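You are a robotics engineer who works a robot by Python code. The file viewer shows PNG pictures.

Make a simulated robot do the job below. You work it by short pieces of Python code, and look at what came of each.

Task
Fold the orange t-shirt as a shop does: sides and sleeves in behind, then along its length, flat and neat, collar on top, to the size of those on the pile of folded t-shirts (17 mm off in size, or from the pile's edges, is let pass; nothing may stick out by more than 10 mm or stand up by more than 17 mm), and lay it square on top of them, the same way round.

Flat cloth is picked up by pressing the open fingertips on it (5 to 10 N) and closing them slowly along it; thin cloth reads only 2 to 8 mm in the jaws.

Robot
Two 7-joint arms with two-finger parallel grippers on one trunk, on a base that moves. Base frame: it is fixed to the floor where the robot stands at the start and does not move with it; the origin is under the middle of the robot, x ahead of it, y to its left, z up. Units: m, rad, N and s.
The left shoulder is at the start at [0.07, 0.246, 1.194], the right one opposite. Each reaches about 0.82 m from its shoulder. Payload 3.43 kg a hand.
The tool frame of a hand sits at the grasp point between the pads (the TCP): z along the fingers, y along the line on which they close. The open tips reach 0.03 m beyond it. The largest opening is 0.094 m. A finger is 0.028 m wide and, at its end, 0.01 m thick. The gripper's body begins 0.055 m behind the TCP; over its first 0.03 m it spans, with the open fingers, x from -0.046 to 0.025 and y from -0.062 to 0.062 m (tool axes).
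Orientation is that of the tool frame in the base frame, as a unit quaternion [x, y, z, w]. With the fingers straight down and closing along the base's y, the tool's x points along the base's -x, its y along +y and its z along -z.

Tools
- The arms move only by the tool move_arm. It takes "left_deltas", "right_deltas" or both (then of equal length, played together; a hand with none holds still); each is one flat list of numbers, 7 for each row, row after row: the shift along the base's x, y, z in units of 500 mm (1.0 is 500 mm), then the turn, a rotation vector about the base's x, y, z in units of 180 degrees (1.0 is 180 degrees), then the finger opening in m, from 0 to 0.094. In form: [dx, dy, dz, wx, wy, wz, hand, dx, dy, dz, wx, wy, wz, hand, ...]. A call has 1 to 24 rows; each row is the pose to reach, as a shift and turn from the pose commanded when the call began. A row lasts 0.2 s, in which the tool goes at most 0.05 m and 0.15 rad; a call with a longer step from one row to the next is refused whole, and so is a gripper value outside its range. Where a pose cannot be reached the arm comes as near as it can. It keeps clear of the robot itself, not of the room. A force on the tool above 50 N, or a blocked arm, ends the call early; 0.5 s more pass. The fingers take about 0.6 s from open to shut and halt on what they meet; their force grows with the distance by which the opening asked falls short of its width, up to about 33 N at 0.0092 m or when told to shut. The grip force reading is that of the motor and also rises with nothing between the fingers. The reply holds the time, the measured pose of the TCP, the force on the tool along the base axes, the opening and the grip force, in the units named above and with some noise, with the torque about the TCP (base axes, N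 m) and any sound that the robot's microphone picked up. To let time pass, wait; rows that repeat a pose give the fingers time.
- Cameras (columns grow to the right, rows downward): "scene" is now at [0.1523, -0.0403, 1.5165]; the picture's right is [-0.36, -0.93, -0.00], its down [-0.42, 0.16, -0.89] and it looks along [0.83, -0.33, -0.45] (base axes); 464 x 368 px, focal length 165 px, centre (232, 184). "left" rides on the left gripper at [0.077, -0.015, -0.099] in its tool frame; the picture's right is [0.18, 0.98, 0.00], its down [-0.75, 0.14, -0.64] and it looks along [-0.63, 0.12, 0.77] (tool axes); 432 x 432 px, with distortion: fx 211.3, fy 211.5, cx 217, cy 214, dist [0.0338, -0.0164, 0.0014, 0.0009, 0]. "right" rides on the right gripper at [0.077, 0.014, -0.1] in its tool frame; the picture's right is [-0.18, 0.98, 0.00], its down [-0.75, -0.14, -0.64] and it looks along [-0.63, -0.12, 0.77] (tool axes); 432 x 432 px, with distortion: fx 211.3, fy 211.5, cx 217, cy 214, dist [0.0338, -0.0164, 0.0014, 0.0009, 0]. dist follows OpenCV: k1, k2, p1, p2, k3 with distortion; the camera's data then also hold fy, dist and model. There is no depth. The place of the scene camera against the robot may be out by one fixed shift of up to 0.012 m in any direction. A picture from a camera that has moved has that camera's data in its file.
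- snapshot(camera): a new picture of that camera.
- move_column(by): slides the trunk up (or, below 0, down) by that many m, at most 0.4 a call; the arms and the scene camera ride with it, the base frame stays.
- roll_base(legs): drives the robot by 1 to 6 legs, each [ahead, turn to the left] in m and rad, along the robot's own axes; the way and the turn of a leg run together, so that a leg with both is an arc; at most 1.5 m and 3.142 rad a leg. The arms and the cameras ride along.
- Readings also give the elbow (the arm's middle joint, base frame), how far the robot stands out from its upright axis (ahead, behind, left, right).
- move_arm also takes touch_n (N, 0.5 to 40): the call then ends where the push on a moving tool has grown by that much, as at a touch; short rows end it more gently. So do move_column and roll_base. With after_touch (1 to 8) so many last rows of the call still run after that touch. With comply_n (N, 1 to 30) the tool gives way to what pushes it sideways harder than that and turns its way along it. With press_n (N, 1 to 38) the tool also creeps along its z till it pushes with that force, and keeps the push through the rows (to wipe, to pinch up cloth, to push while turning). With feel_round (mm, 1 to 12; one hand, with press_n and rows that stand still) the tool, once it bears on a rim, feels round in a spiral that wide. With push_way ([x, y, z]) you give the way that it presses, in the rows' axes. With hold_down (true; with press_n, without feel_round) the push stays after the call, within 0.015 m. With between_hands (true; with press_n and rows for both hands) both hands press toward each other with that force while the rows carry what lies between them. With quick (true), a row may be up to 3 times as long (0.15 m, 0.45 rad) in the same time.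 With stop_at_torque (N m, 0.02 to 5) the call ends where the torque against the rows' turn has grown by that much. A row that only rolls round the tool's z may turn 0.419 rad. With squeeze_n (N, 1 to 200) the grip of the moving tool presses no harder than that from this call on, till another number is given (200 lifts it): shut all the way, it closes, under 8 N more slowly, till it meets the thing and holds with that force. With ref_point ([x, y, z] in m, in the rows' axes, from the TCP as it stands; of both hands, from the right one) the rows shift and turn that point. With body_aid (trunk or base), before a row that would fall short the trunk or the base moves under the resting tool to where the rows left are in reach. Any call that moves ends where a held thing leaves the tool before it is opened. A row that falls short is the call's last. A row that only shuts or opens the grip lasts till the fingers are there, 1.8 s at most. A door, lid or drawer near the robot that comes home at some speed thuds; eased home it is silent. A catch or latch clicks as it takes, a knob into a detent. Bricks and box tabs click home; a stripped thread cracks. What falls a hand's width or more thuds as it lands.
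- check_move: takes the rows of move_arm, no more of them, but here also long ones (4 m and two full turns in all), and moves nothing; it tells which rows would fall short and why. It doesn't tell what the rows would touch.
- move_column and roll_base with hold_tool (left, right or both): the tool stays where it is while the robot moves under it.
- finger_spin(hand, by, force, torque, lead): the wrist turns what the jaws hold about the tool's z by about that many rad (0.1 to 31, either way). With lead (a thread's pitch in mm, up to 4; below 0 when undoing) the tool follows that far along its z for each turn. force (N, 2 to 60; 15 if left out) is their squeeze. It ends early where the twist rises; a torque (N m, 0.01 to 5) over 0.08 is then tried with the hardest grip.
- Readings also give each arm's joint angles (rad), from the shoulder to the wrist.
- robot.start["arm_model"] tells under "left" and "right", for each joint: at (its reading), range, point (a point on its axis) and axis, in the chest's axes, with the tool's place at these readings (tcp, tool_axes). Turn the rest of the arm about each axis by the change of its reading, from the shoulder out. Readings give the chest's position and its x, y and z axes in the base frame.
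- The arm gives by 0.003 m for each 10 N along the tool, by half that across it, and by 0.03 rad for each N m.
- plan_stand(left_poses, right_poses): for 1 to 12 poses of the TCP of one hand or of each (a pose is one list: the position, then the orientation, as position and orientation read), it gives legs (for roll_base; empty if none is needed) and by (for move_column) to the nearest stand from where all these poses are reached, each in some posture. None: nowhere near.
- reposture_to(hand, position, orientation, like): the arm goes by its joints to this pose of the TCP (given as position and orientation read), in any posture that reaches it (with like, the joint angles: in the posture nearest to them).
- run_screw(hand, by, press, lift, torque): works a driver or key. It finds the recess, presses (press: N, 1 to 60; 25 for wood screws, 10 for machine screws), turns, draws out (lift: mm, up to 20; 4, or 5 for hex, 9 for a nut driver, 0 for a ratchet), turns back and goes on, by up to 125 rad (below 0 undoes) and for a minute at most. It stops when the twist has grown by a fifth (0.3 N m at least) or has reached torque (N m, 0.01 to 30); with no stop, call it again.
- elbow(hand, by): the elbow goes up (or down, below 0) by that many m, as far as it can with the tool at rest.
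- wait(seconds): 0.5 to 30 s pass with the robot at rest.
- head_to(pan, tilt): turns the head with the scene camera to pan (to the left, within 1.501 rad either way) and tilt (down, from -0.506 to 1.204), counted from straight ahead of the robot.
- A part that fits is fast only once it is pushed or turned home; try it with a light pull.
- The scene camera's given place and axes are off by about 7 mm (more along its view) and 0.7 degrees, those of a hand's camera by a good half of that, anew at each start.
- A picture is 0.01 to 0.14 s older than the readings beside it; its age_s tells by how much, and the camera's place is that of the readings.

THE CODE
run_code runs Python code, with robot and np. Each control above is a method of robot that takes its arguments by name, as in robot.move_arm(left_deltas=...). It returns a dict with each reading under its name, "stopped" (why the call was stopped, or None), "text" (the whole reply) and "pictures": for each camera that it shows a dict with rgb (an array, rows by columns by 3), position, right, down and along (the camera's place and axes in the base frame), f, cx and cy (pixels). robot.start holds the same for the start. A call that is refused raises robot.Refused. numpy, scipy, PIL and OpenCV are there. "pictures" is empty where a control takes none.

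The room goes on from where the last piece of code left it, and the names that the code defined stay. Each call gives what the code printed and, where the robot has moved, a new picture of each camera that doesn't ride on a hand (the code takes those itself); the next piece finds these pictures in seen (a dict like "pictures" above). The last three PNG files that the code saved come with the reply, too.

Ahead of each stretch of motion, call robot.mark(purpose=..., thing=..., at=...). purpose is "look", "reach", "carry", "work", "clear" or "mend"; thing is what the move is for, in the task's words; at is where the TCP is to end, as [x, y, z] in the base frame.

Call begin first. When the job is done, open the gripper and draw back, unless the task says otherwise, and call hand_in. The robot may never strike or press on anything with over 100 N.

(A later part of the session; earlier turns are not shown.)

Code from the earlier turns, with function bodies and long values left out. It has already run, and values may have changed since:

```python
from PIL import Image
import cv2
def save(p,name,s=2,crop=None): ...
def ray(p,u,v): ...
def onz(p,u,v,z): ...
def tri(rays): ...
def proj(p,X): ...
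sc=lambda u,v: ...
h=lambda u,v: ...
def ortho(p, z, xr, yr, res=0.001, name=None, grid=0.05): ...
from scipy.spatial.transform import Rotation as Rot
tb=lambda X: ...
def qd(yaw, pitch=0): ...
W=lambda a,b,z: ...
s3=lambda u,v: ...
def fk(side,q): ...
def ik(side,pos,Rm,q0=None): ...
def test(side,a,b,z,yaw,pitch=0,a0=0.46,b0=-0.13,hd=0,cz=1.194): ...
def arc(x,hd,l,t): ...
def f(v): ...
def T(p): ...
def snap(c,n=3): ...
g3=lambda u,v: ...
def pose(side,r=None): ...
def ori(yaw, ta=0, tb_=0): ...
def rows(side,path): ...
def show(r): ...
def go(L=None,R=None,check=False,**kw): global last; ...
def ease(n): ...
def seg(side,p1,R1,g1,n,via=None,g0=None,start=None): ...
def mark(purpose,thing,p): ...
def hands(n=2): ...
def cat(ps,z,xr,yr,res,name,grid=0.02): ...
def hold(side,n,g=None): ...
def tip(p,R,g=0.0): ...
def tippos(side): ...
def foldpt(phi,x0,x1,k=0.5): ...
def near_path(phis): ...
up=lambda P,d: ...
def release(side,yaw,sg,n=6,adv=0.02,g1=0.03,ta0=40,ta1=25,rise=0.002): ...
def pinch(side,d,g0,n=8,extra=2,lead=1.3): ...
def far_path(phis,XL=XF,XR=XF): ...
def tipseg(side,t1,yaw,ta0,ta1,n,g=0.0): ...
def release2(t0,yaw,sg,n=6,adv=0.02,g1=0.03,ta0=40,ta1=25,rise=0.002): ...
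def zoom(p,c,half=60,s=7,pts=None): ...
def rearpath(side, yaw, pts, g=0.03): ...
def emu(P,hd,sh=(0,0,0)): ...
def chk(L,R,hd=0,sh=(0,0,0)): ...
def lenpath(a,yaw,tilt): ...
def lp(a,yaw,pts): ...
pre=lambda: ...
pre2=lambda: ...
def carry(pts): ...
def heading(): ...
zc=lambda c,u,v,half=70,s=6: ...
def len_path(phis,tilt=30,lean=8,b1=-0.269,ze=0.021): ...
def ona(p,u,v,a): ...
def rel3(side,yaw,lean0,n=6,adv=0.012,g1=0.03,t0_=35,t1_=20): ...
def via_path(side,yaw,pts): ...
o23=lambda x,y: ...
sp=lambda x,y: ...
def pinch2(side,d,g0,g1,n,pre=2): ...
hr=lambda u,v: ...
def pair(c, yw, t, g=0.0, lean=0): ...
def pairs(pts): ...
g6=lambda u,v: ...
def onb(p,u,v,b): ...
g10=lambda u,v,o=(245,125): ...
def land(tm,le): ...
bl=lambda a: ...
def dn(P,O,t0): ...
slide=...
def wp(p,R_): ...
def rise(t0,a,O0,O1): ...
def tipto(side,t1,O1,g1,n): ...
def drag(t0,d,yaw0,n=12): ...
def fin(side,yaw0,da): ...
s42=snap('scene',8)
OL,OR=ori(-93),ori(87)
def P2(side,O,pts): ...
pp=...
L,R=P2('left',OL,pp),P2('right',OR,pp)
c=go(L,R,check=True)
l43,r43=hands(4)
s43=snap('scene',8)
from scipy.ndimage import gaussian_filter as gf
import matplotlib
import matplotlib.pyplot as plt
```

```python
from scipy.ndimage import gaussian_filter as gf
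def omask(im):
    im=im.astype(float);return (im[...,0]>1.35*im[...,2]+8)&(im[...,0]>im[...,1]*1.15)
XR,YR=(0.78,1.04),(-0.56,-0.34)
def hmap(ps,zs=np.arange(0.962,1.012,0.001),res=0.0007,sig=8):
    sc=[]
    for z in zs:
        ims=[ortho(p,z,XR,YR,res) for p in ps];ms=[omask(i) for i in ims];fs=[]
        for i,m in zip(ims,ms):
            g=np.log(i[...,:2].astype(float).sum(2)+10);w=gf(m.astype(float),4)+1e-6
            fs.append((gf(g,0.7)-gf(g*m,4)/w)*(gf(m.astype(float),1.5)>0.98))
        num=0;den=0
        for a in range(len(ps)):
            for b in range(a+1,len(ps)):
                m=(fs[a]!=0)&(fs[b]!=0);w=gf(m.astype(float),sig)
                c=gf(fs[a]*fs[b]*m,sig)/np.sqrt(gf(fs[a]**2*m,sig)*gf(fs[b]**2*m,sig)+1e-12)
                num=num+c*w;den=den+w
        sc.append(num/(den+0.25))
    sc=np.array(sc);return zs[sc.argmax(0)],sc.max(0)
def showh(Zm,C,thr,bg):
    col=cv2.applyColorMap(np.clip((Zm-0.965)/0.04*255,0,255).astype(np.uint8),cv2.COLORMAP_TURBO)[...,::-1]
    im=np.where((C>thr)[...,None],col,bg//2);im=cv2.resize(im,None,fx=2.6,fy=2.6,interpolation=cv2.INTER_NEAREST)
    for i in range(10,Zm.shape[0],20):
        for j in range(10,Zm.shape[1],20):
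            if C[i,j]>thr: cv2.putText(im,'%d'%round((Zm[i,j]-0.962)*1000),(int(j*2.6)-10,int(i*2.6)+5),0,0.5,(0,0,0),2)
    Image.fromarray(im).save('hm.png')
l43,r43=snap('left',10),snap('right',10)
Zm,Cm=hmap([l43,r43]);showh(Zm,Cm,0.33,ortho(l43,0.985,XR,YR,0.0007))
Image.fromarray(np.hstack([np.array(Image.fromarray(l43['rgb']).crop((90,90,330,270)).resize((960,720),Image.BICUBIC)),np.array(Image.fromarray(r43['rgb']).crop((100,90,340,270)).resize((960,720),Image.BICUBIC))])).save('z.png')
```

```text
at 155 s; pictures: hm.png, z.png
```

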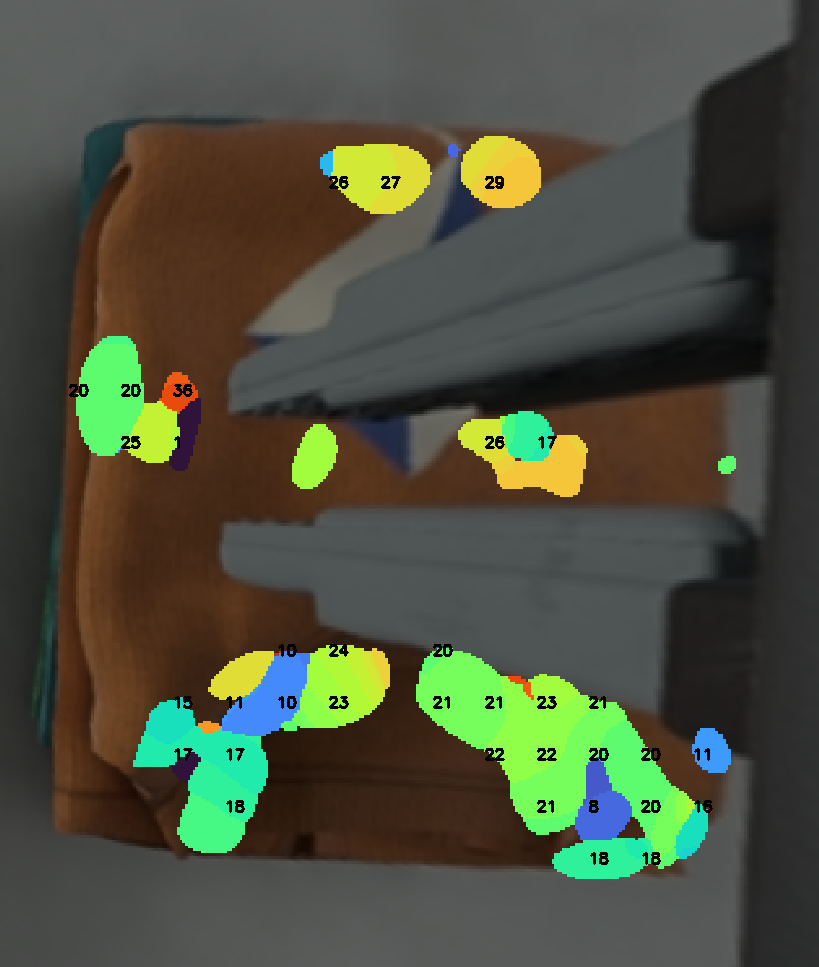

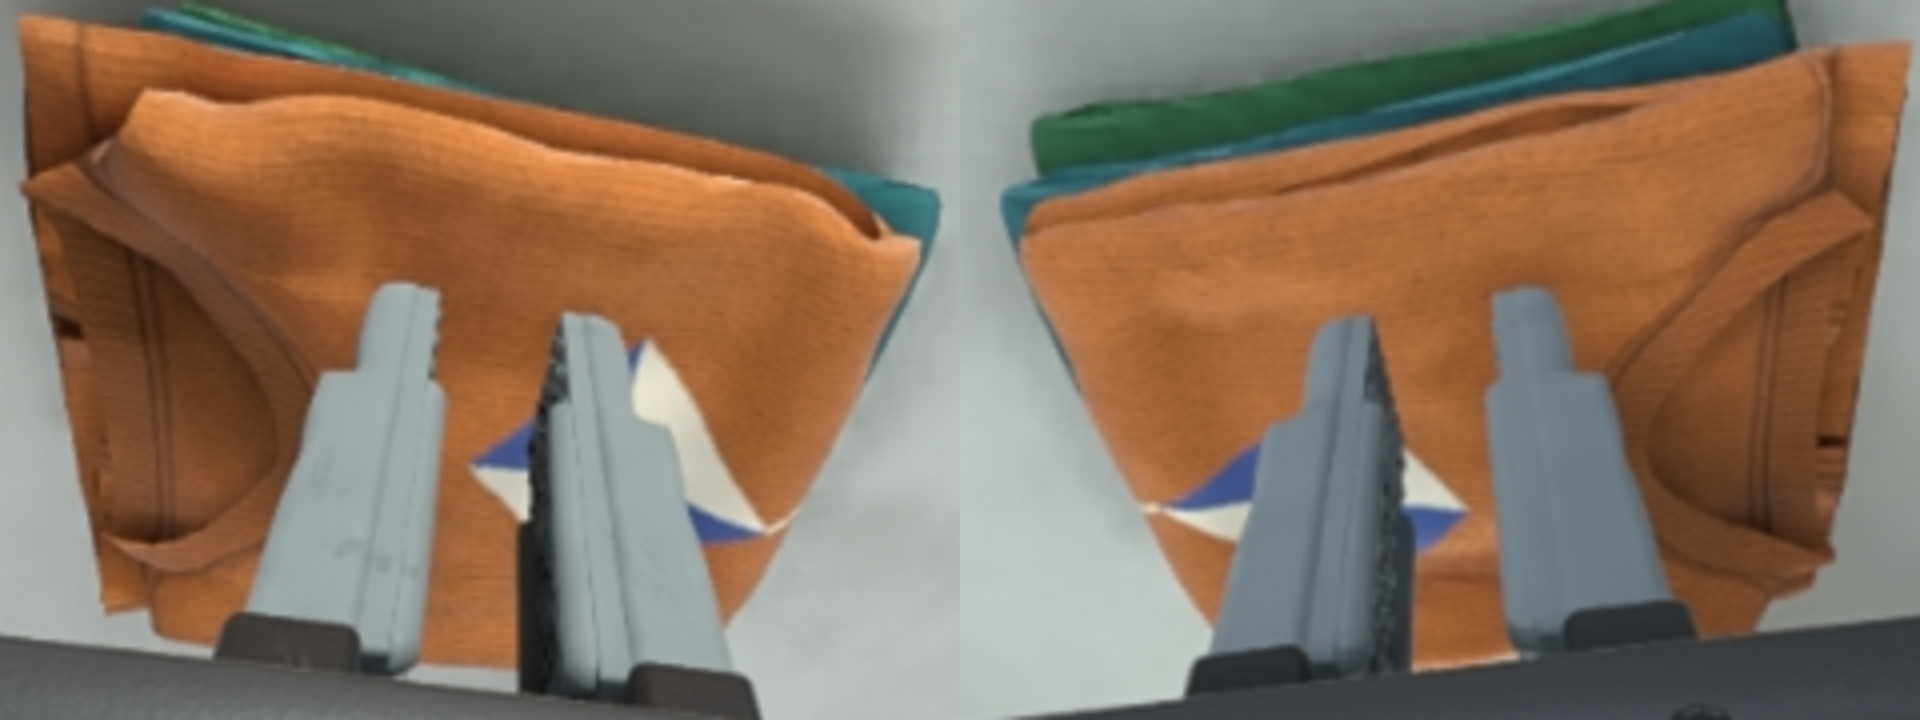

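```python
def hop(side,O,P,z1,n=7,zv=1.03,g=0.014):
    t0=tippos(side);t1=np.array([P[0],P[1],z1]);out=[]
    c1=np.array([t0[0],t0[1],max(zv,t0[2])]);c2=np.array([P[0],P[1],zv])
    for s in ease(n): out.append(tip((1-s)**3*t0+3*s*(1-s)**2*c1+3*s*s*(1-s)*c2+s**3*t1,O,g))
    return out
L,R=hop('left',OL,(0.997,-0.396),0.974,8,1.035),hop('right',OR,(0.990,-0.523),0.974,8,1.035)
c=go(L,R,check=True)
if 'every row' in c['text']:
    mark('work','orange t-shirt (press the closed end flat)',L[-1][0])
    go(L,R)
    go(hold('left',6,0.014),hold('right',6,0.014),press_n=8)
    l44,r44=snap('left'),snap('right')
    L,R=hop('left',OL,(0.858,-0.384),1.004,9,1.03),hop('right',OR,(0.848,-0.516),1.004,9,1.03)
    c=go(L,R,check=True)
    if 'every row' in c['text']:
        mark('reach','orange t-shirt (shoulders, to smooth them)',(0.858,-0.384,1.005))
        go(L,R)
l45,r45=hands(4);s45=snap('scene',8)
cat([l45,r45],0.978,(0.76,1.06),(-0.58,-0.32),0.0004,'p.png')
Image.fromarray(np.hstack([l45['rgb'],r45['rgb']])).resize((1728,864),Image.LANCZOS).save('h2.png')
```

```text
every row is in reach
t 157.3 stopped None
left [ 0.997  -0.3963  1.004 ] z [ 0.004  0.002 -1.   ] y [ 0.999 -0.053  0.004] F [-0.7  0.4  1.8] Tq [-0.06 -0.07  0.  ] open 0.0125 grip 0.2 
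    q [1.513, -0.265, 1.709, 0.641, -1.082, -1.979, 0.22] elb [ 0.846 -0.096  1.183]
right [ 0.9893 -0.5228  1.0049] z [ 0.002 -0.004 -1.   ] y [-0.999  0.05  -0.002] F [ 0.2 -0.3  0.6] Tq [ 0.04 -0.01  0.  ] open 0.0129 grip 0.1 
    q [1.644, 0.66, 1.459, 1.307, -0.92, -1.84, -0.59] elb [ 0.665 -0.608  1.209]
chest [ 0.4777 -0.1337  1.1944]
["left joints allow a turn about the tool's z of: [3.142, -2.967]", "right joints allow a turn about the tool's z of: [4.712, -2.618]"]
t 158.8 stopped None
left [ 0.9963 -0.396   1.0009] z [ 0.004 -0.001 -1.   ] y [ 0.999 -0.053  0.004] F [-0.   0.4  6. ] Tq [-0.08 -0.05  0.  ] open 0.0125 grip 0.1 
    q [1.508, -0.265, 1.703, 0.642, -1.087, -1.965, 0.215] elb [ 0.846 -0.096  1.181]
right [ 0.989  -0.5226  1.0002] z [ 0.008 -0.003 -1.   ] y [-0.999  0.05  -0.008] F [ 1.1 -0.6  7.4] Tq [0.04 0.   0.01] open 0.0129 grip 0.0 
    q [1.637, 0.66, 1.456, 1.307, -0.932, -1.824, -0.599] elb [ 0.665 -0.608  1.207]
chest [ 0.4768 -0.133   1.1945]
["left joints allow a turn about the tool's z of: [3.142, -2.967]", "right joints allow a turn about the tool's z of: [4.712, -2.618]"]
every row is in reach
t 161.1 stopped None
left [ 0.8586 -0.3841  1.0311] z [-0.002  0.004 -1.   ] y [ 0.999 -0.05  -0.002] F [0.1 0.7 1.1] Tq [-0.1   0.01  0.01] open 0.0125 grip 0.0 
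    q [1.569, -0.075, 1.651, 1.342, -0.913, -2.028, 0.764] elb [ 0.875 -0.05   1.196]
right [ 0.8487 -0.5162  1.0306] z [-0.002  0.001 -1.   ] y [-0.999  0.05   0.002] F [0.6 0.3 0.5] Tq [-0.06  0.08  0.01] open 0.0129 grip 0.0 
    q [1.78, 1.103, 1.41, 1.967, -0.864, -1.897, -0.351] elb [ 0.55  -0.669  1.222]
chest [ 0.4779 -0.1339  1.1938]
["left joints allow a turn about the tool's z of: [4.189, -2.793]", "right joints allow a turn about the tool's z of: [4.887, -2.793]"]
at 161 s; pictures: scene, t.png, p.png, h2.png
```

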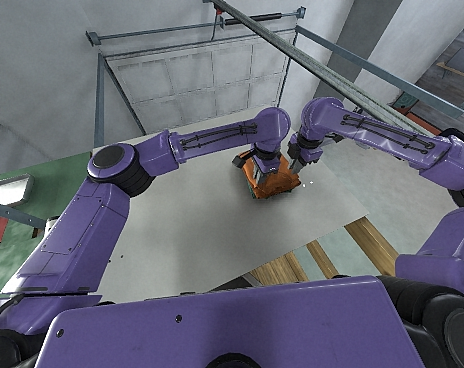

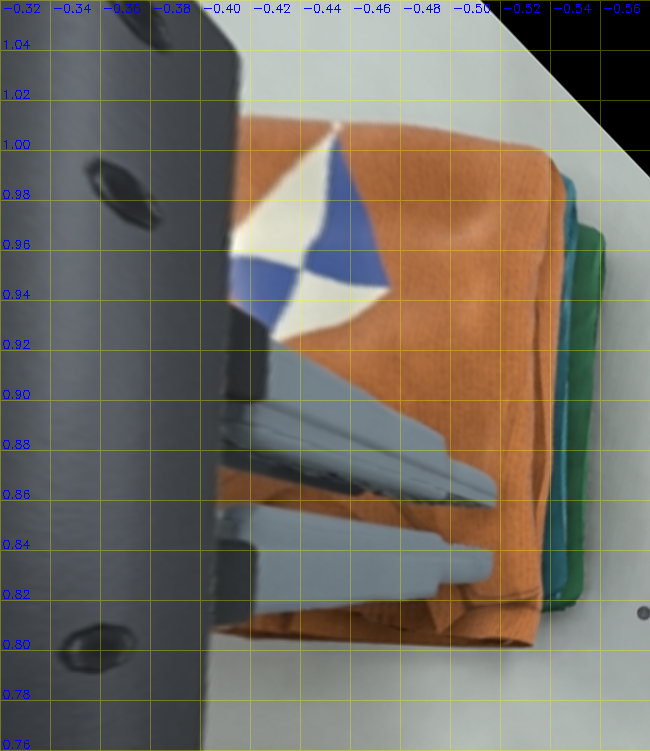

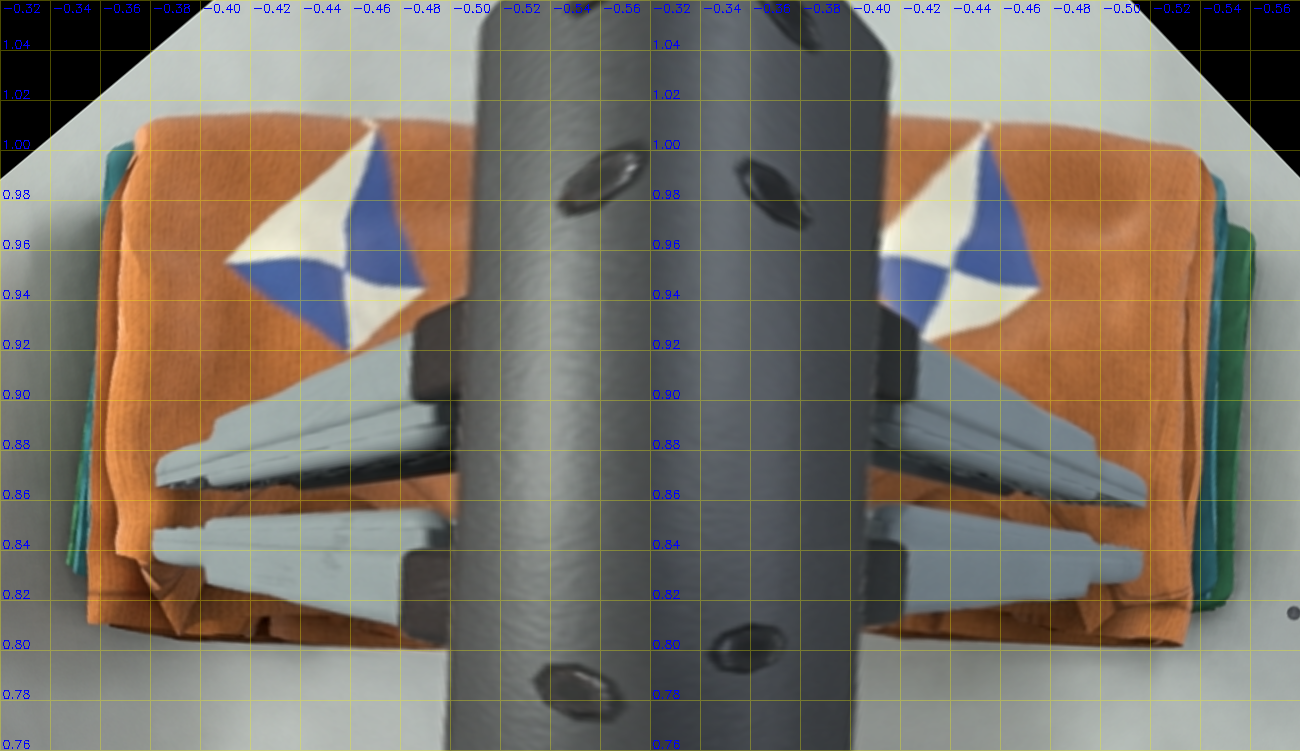

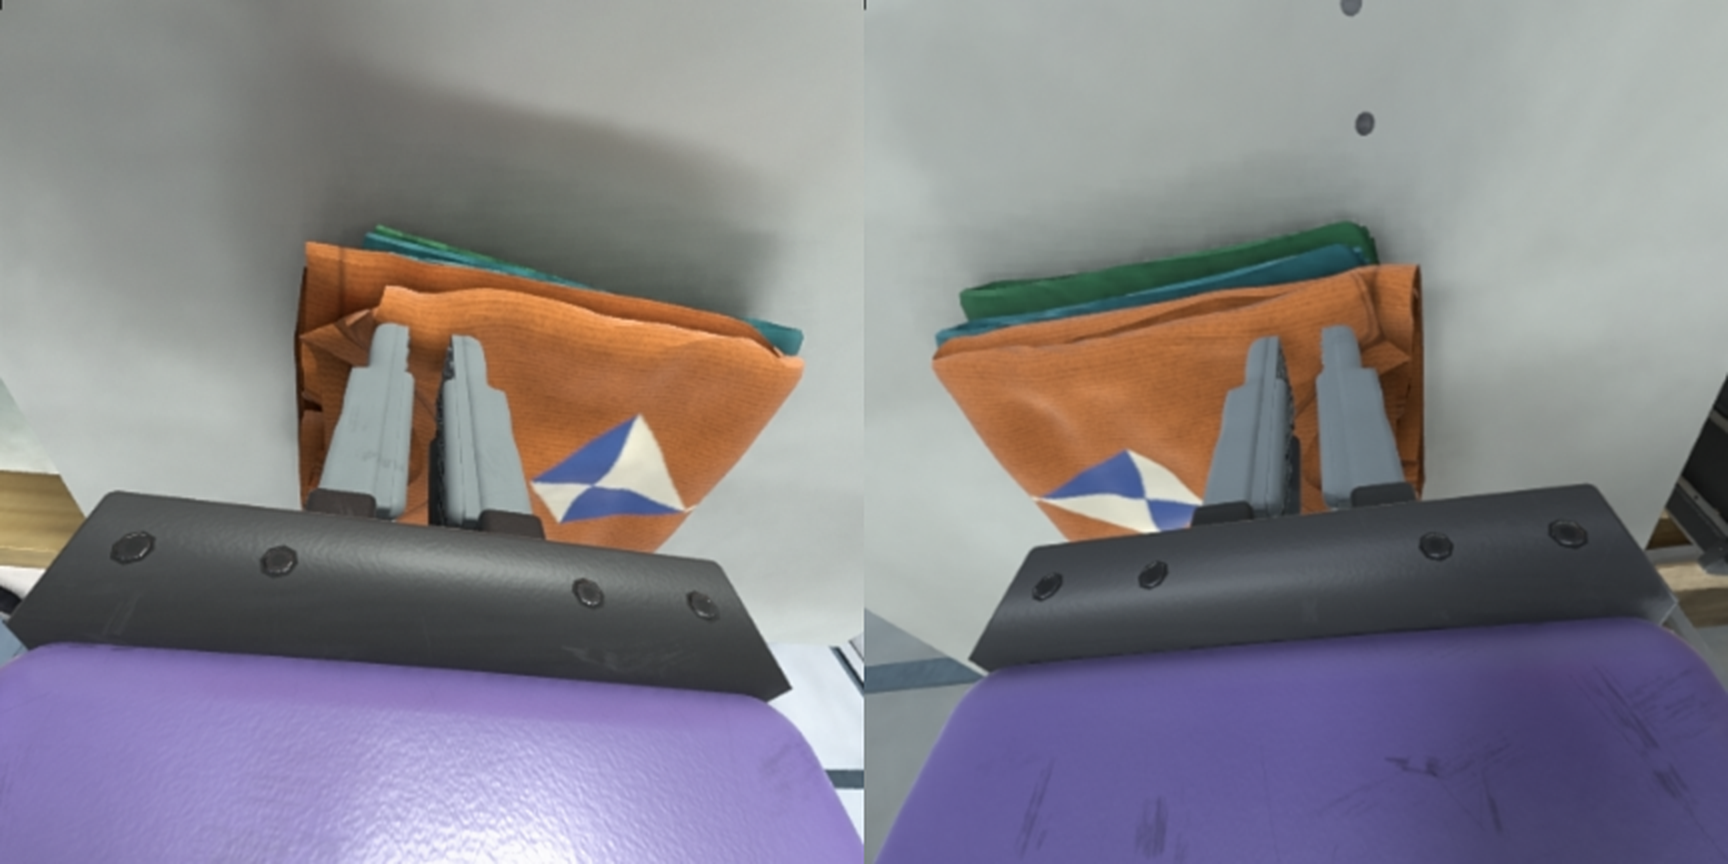

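```python
import inspect
print(tippos('left'),tippos('right'))
l46,r46=hands(46)
s46=snap('scene',46)
```

```text
[ 0.8585 -0.384   1.0011] [ 0.8486 -0.5162  1.0006]
at 161 s; pictures: h.png
```

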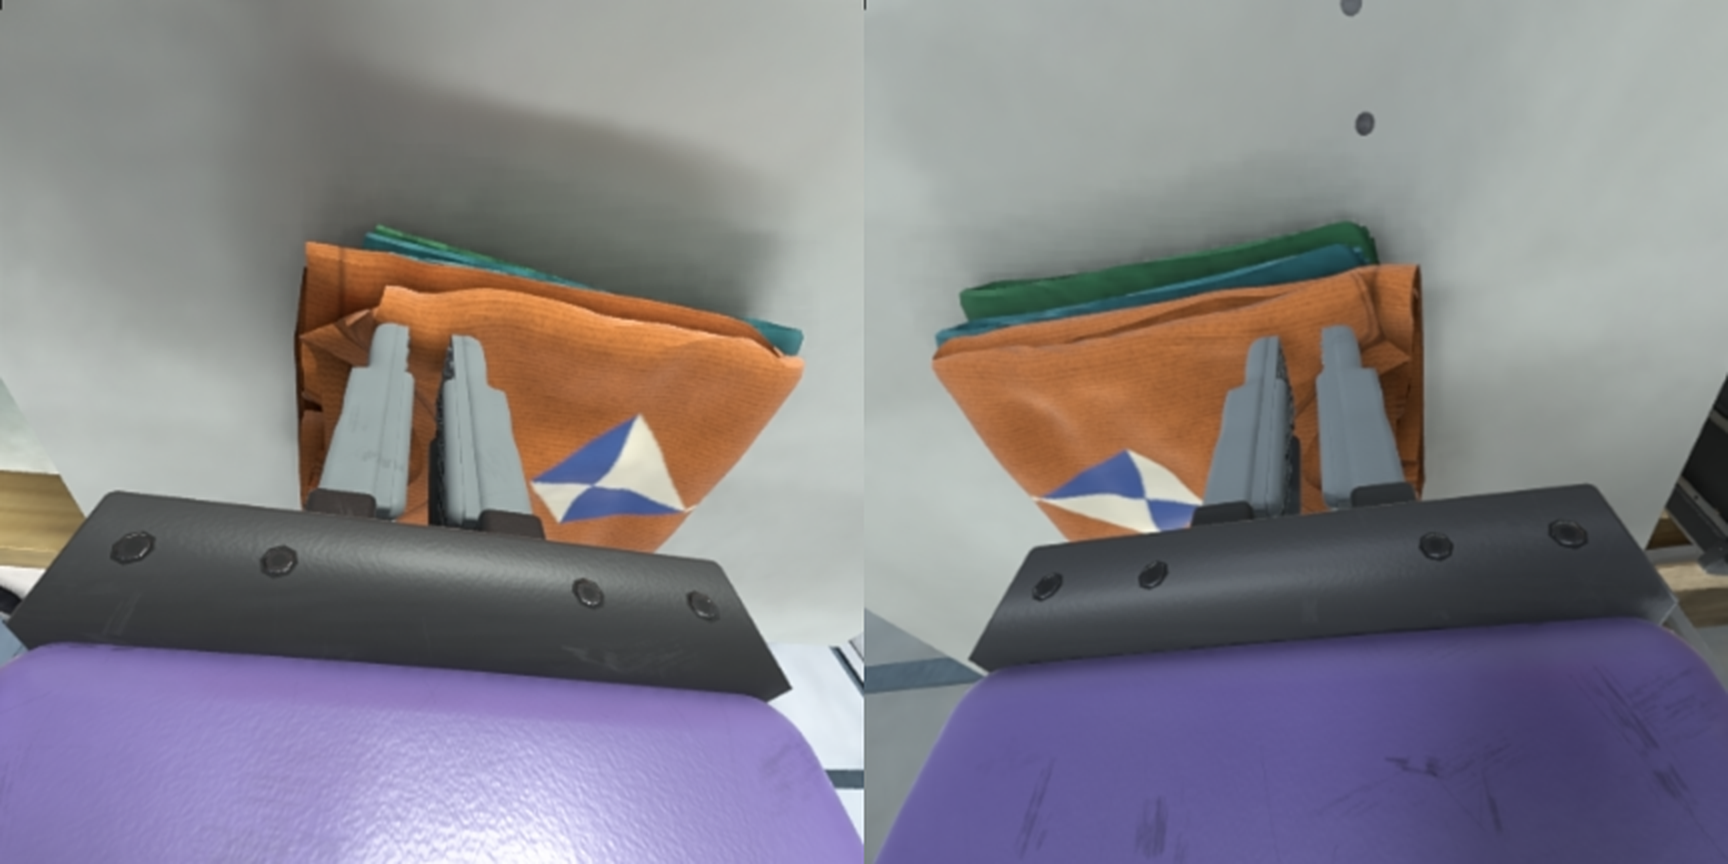

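```python
cat([l46,r46],0.975,(0.76,1.06),(-0.58,-0.32),0.00035,'o1.png')
cat([l46,r46],0.955,(0.76,1.06),(-0.58,-0.32),0.00035,'o2.png')
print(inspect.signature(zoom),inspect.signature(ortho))
Image.fromarray(s46['rgb']).resize((1392,1104),Image.LANCZOS).save('s.png')
```

```text
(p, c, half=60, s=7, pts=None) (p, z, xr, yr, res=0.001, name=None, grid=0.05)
at 161 s; pictures: t.png, o2.png, s.png
```

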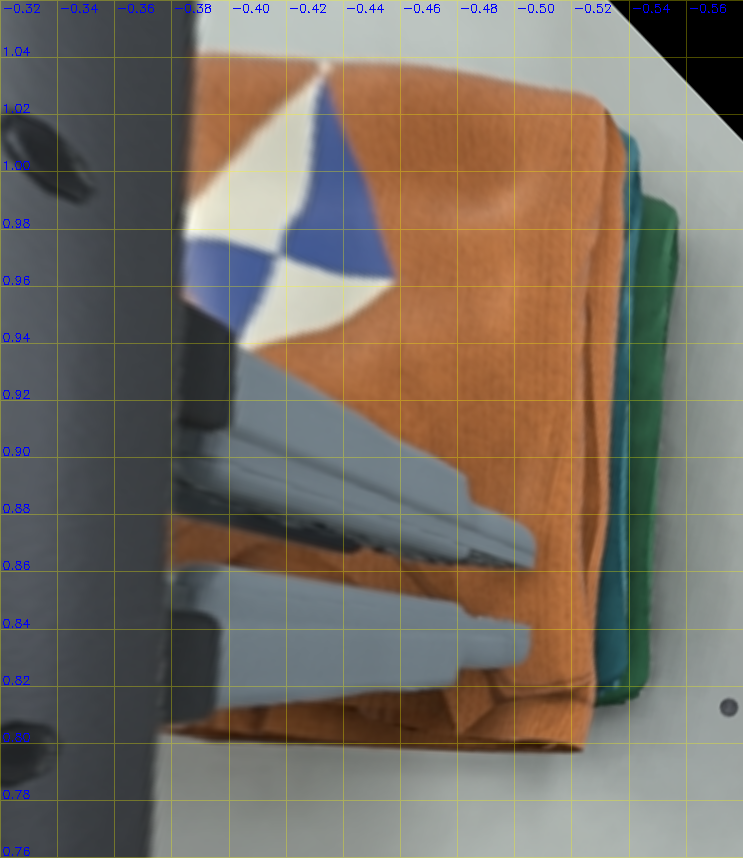

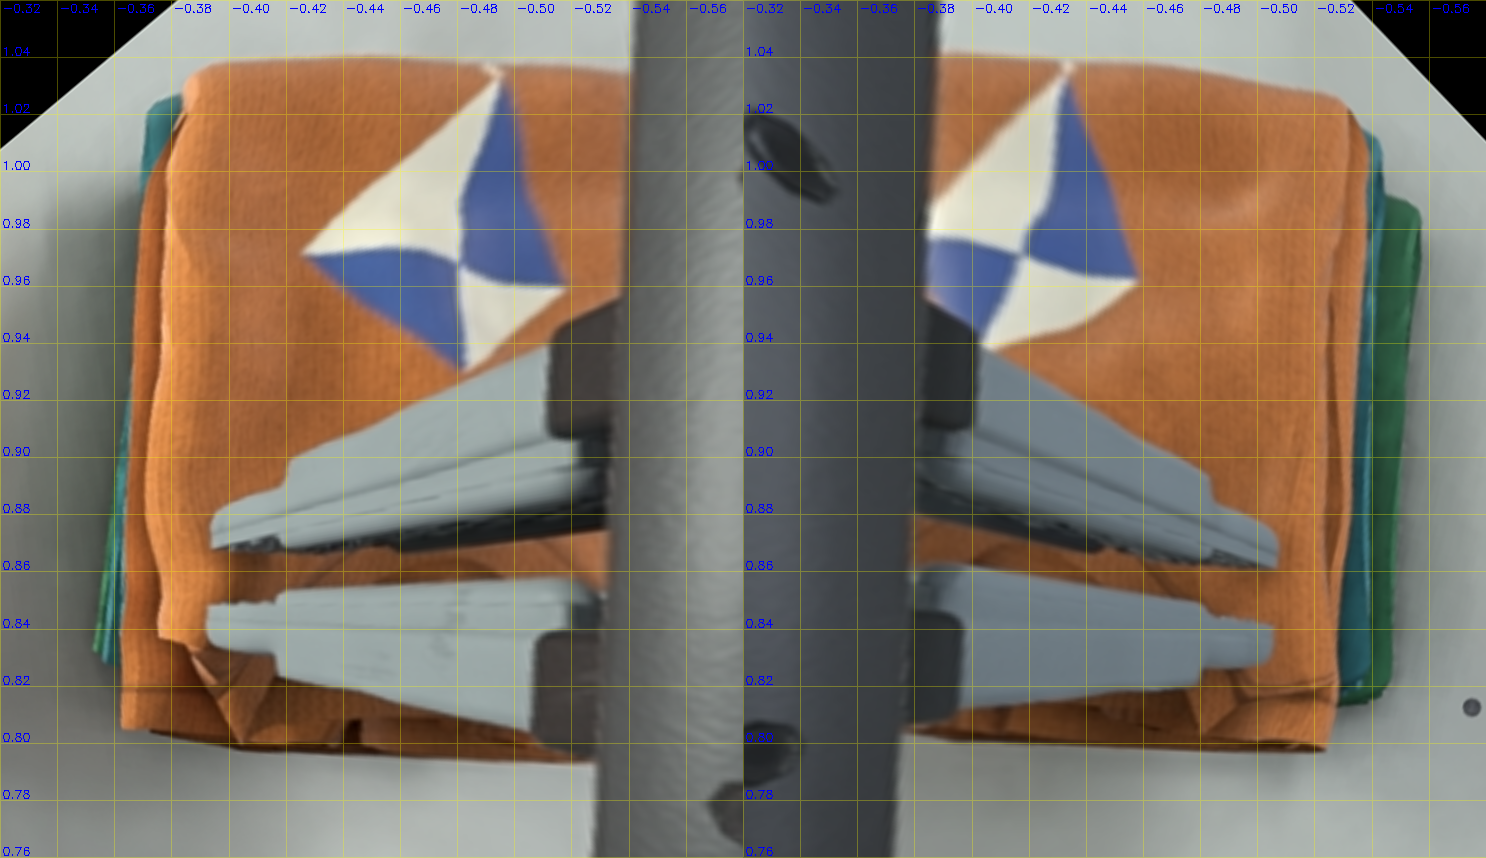

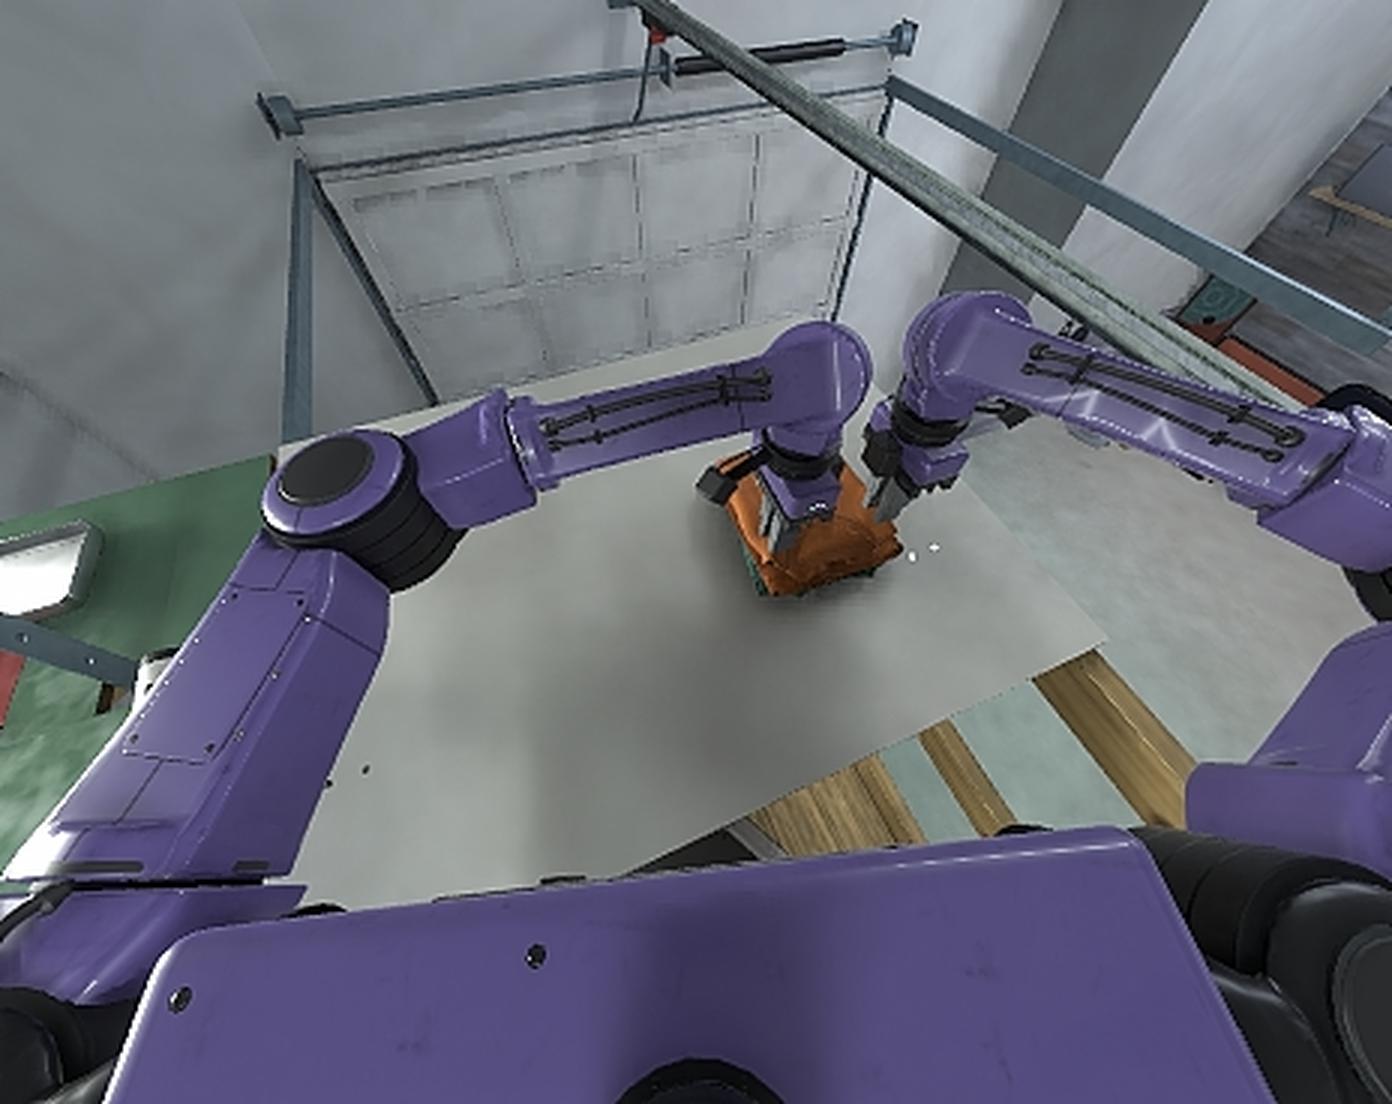

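```python
mark('work','orange t-shirt',(0.847,-0.383,1.003))
tl,tr=tippos('left'),tippos('right')
r=go(L=tipto('left',(tl[0],tl[1],0.977),OL,0.014,3),R=tipto('right',(tr[0],tr[1],0.977),OR,0.014,3))
u=np.array([-0.9986,0.052,0])
r=go(L=slide('left',u*0.011,5,pre=3),R=slide('right',u*0.008,5,pre=3),press_n=3)
print(tippos('left'),tippos('right'))
l47,r47=hands(6)
cat([l47,r47],0.975,(0.76,1.06),(-0.58,-0.32),0.00035,'o1.png')
```

```text
t 162.3 stopped None
left [ 0.8587 -0.3843  1.0075] z [-0.003  0.002 -1.   ] y [ 0.999 -0.05  -0.003] F [-0.5  0.3  2.1] Tq [-0.02 -0.08  0.01] open 0.0125 grip 0.1 
    q [1.532, -0.073, 1.621, 1.342, -0.967, -1.977, 0.735] elb [ 0.875 -0.05   1.185]
right [ 0.8482 -0.5165  1.0071] z [-0.002  0.001 -1.   ] y [-0.999  0.05   0.002] F [0.6 0.2 0.8] Tq [-0.03  0.03  0.  ] open 0.0129 grip 0.0 
    q [1.738, 1.107, 1.389, 1.97, -0.935, -1.833, -0.38] elb [ 0.551 -0.67   1.215]
chest [ 0.4778 -0.1337  1.1938]
["left joints allow a turn about the tool's z of: [4.189, -2.793]", "right joints allow a turn about the tool's z of: [4.887, -2.793]"]
t 164.4 stopped None
left [ 0.8481 -0.3837  1.006 ] z [-0.002  0.001 -1.   ] y [ 0.999 -0.05  -0.002] F [0.8 0.4 0.8] Tq [-0.06  0.05 -0.01] open 0.0125 grip 0.1 
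    q [1.539, -0.072, 1.609, 1.377, -0.965, -1.962, 0.761] elb [ 0.876 -0.049  1.186]
right [ 0.841  -0.5159  1.0044] z [-0.002  0.001 -1.   ] y [-0.999  0.05   0.002] F [0.6 0.2 1.4] Tq [-0.05 -0.04  0.  ] open 0.0131 grip 0.0 
    q [1.74, 1.127, 1.382, 2.002, -0.944, -1.826, -0.375] elb [ 0.544 -0.671  1.214]
chest [ 0.4779 -0.1338  1.1938]
["left joints allow a turn about the tool's z of: [4.189, -2.793]", "right joints allow a turn about the tool's z of: [3.491, -2.793]"]
[ 0.8481 -0.3836  0.976 ] [ 0.8409 -0.5159  0.9744]
at 164 s; pictures: scene, h.png, t.png, o1.png
```

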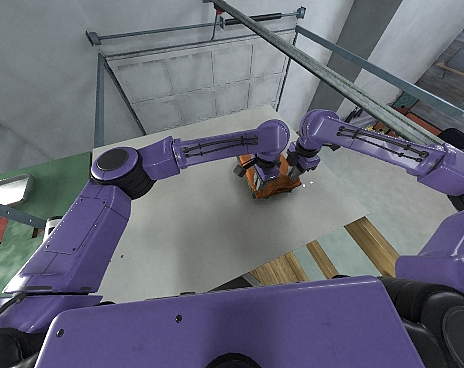

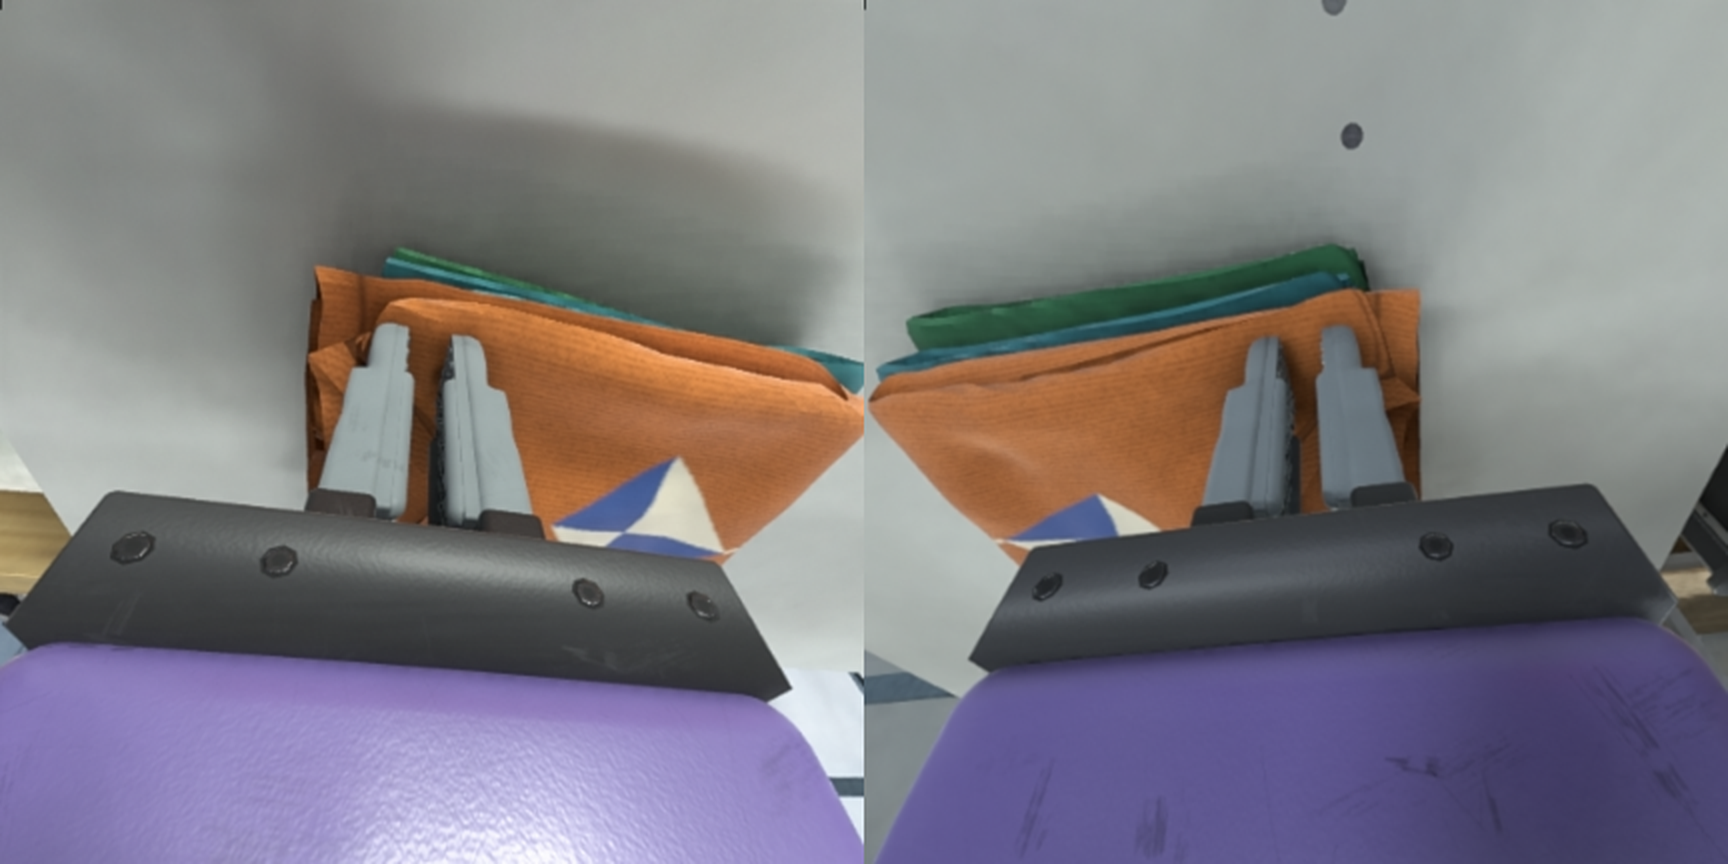

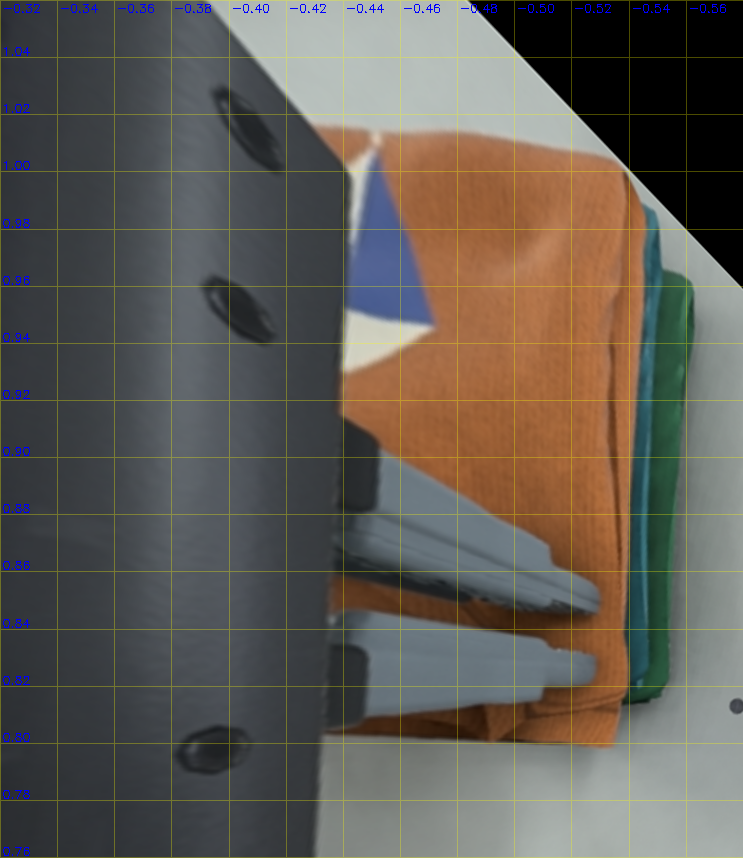

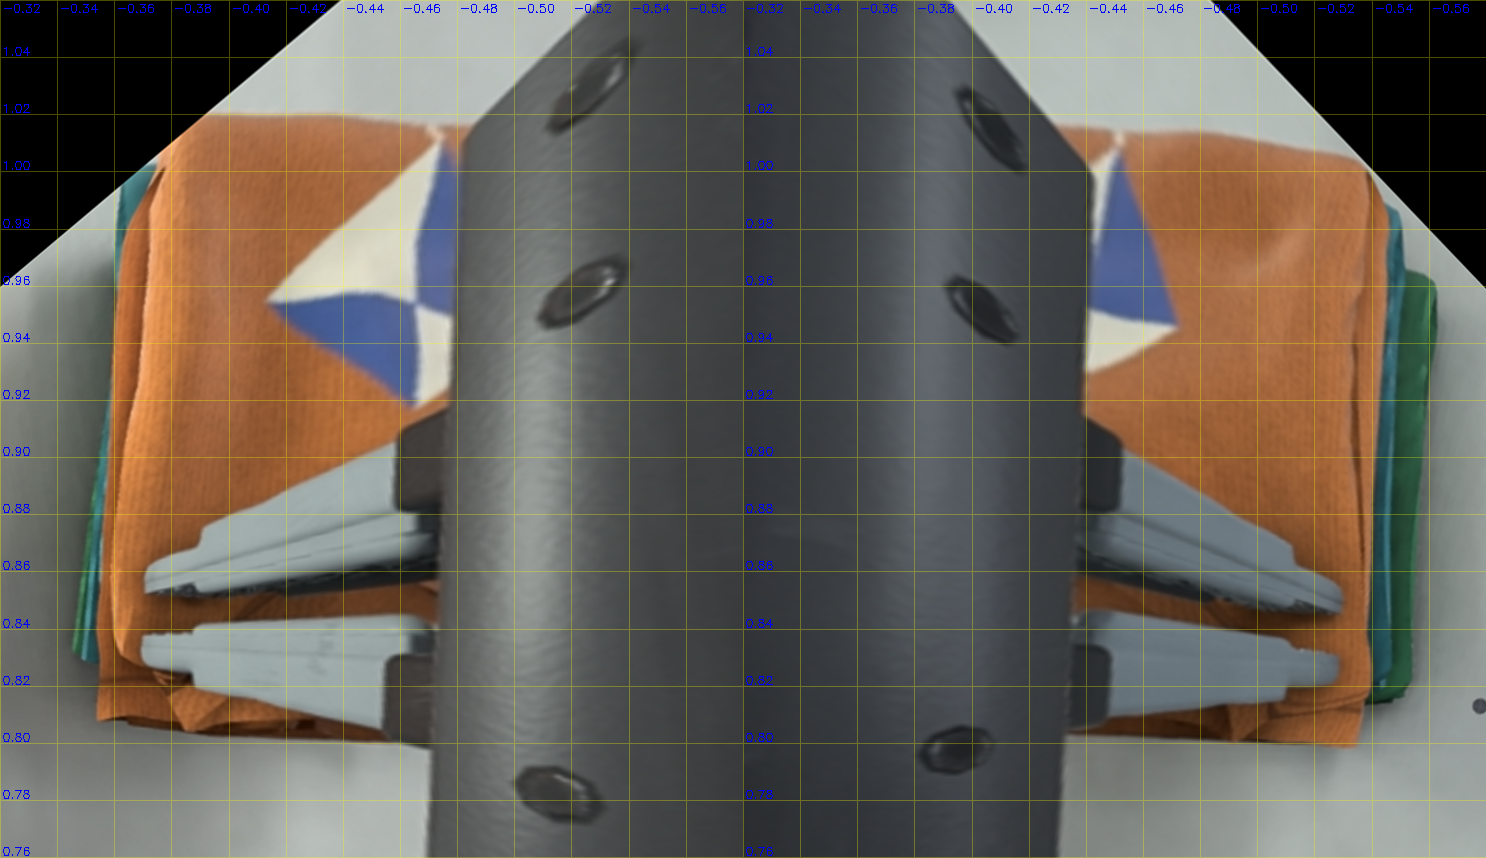

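```python
mark('clear','orange t-shirt',(0.87,-0.375,1.085))
r=go(L=hop('left',OL,(0.87,-0.372),1.055,n=5,zv=1.03),R=hop('right',OR,(0.862,-0.528),1.055,n=5,zv=1.03))
l48,r48=hands(8)
print(XR,YR)
Zm,C=hmap([l48,r48])
showh(Zm,C,0.45,ortho(l48,0.985,XR,YR,0.0007))
cat([l48,r48],0.98,(0.76,1.06),(-0.58,-0.32),0.00035,'o1.png')
import os
for f in('h.png','hm.png','o1.png'): Image.open(f).copy().save(f)
```

```text
t 166.0 stopped None
left [ 0.8696 -0.3719  1.0846] z [-0.002 -0.003 -1.   ] y [ 0.998 -0.057 -0.002] F [0.6 0.8 0. ] Tq [-0.11  0.07  0.  ] open 0.0125 grip 0.0 
    q [1.689, -0.031, 1.67, 1.347, -0.766, -2.08, 0.763] elb [ 0.879 -0.038  1.232]
right [ 0.8616 -0.5282  1.085 ] z [-0.002  0.001 -1.   ] y [-0.998  0.06   0.002] F [-0.5  0.5 -0.3] Tq [-0.11 -0.06 -0.03] open 0.0129 grip 0.0 
    q [1.911, 1.061, 1.398, 1.869, -0.707, -2.016, -0.335] elb [ 0.556 -0.664  1.246]
chest [ 0.4778 -0.1339  1.1948]
["left joints allow a turn about the tool's z of: [4.189, -2.793]", "right joints allow a turn about the tool's z of: [4.887, -3.142]"]
(0.78, 1.04) (-0.56, -0.34)
at 166 s; pictures: scene, h.png, hm.png, o1.png
```

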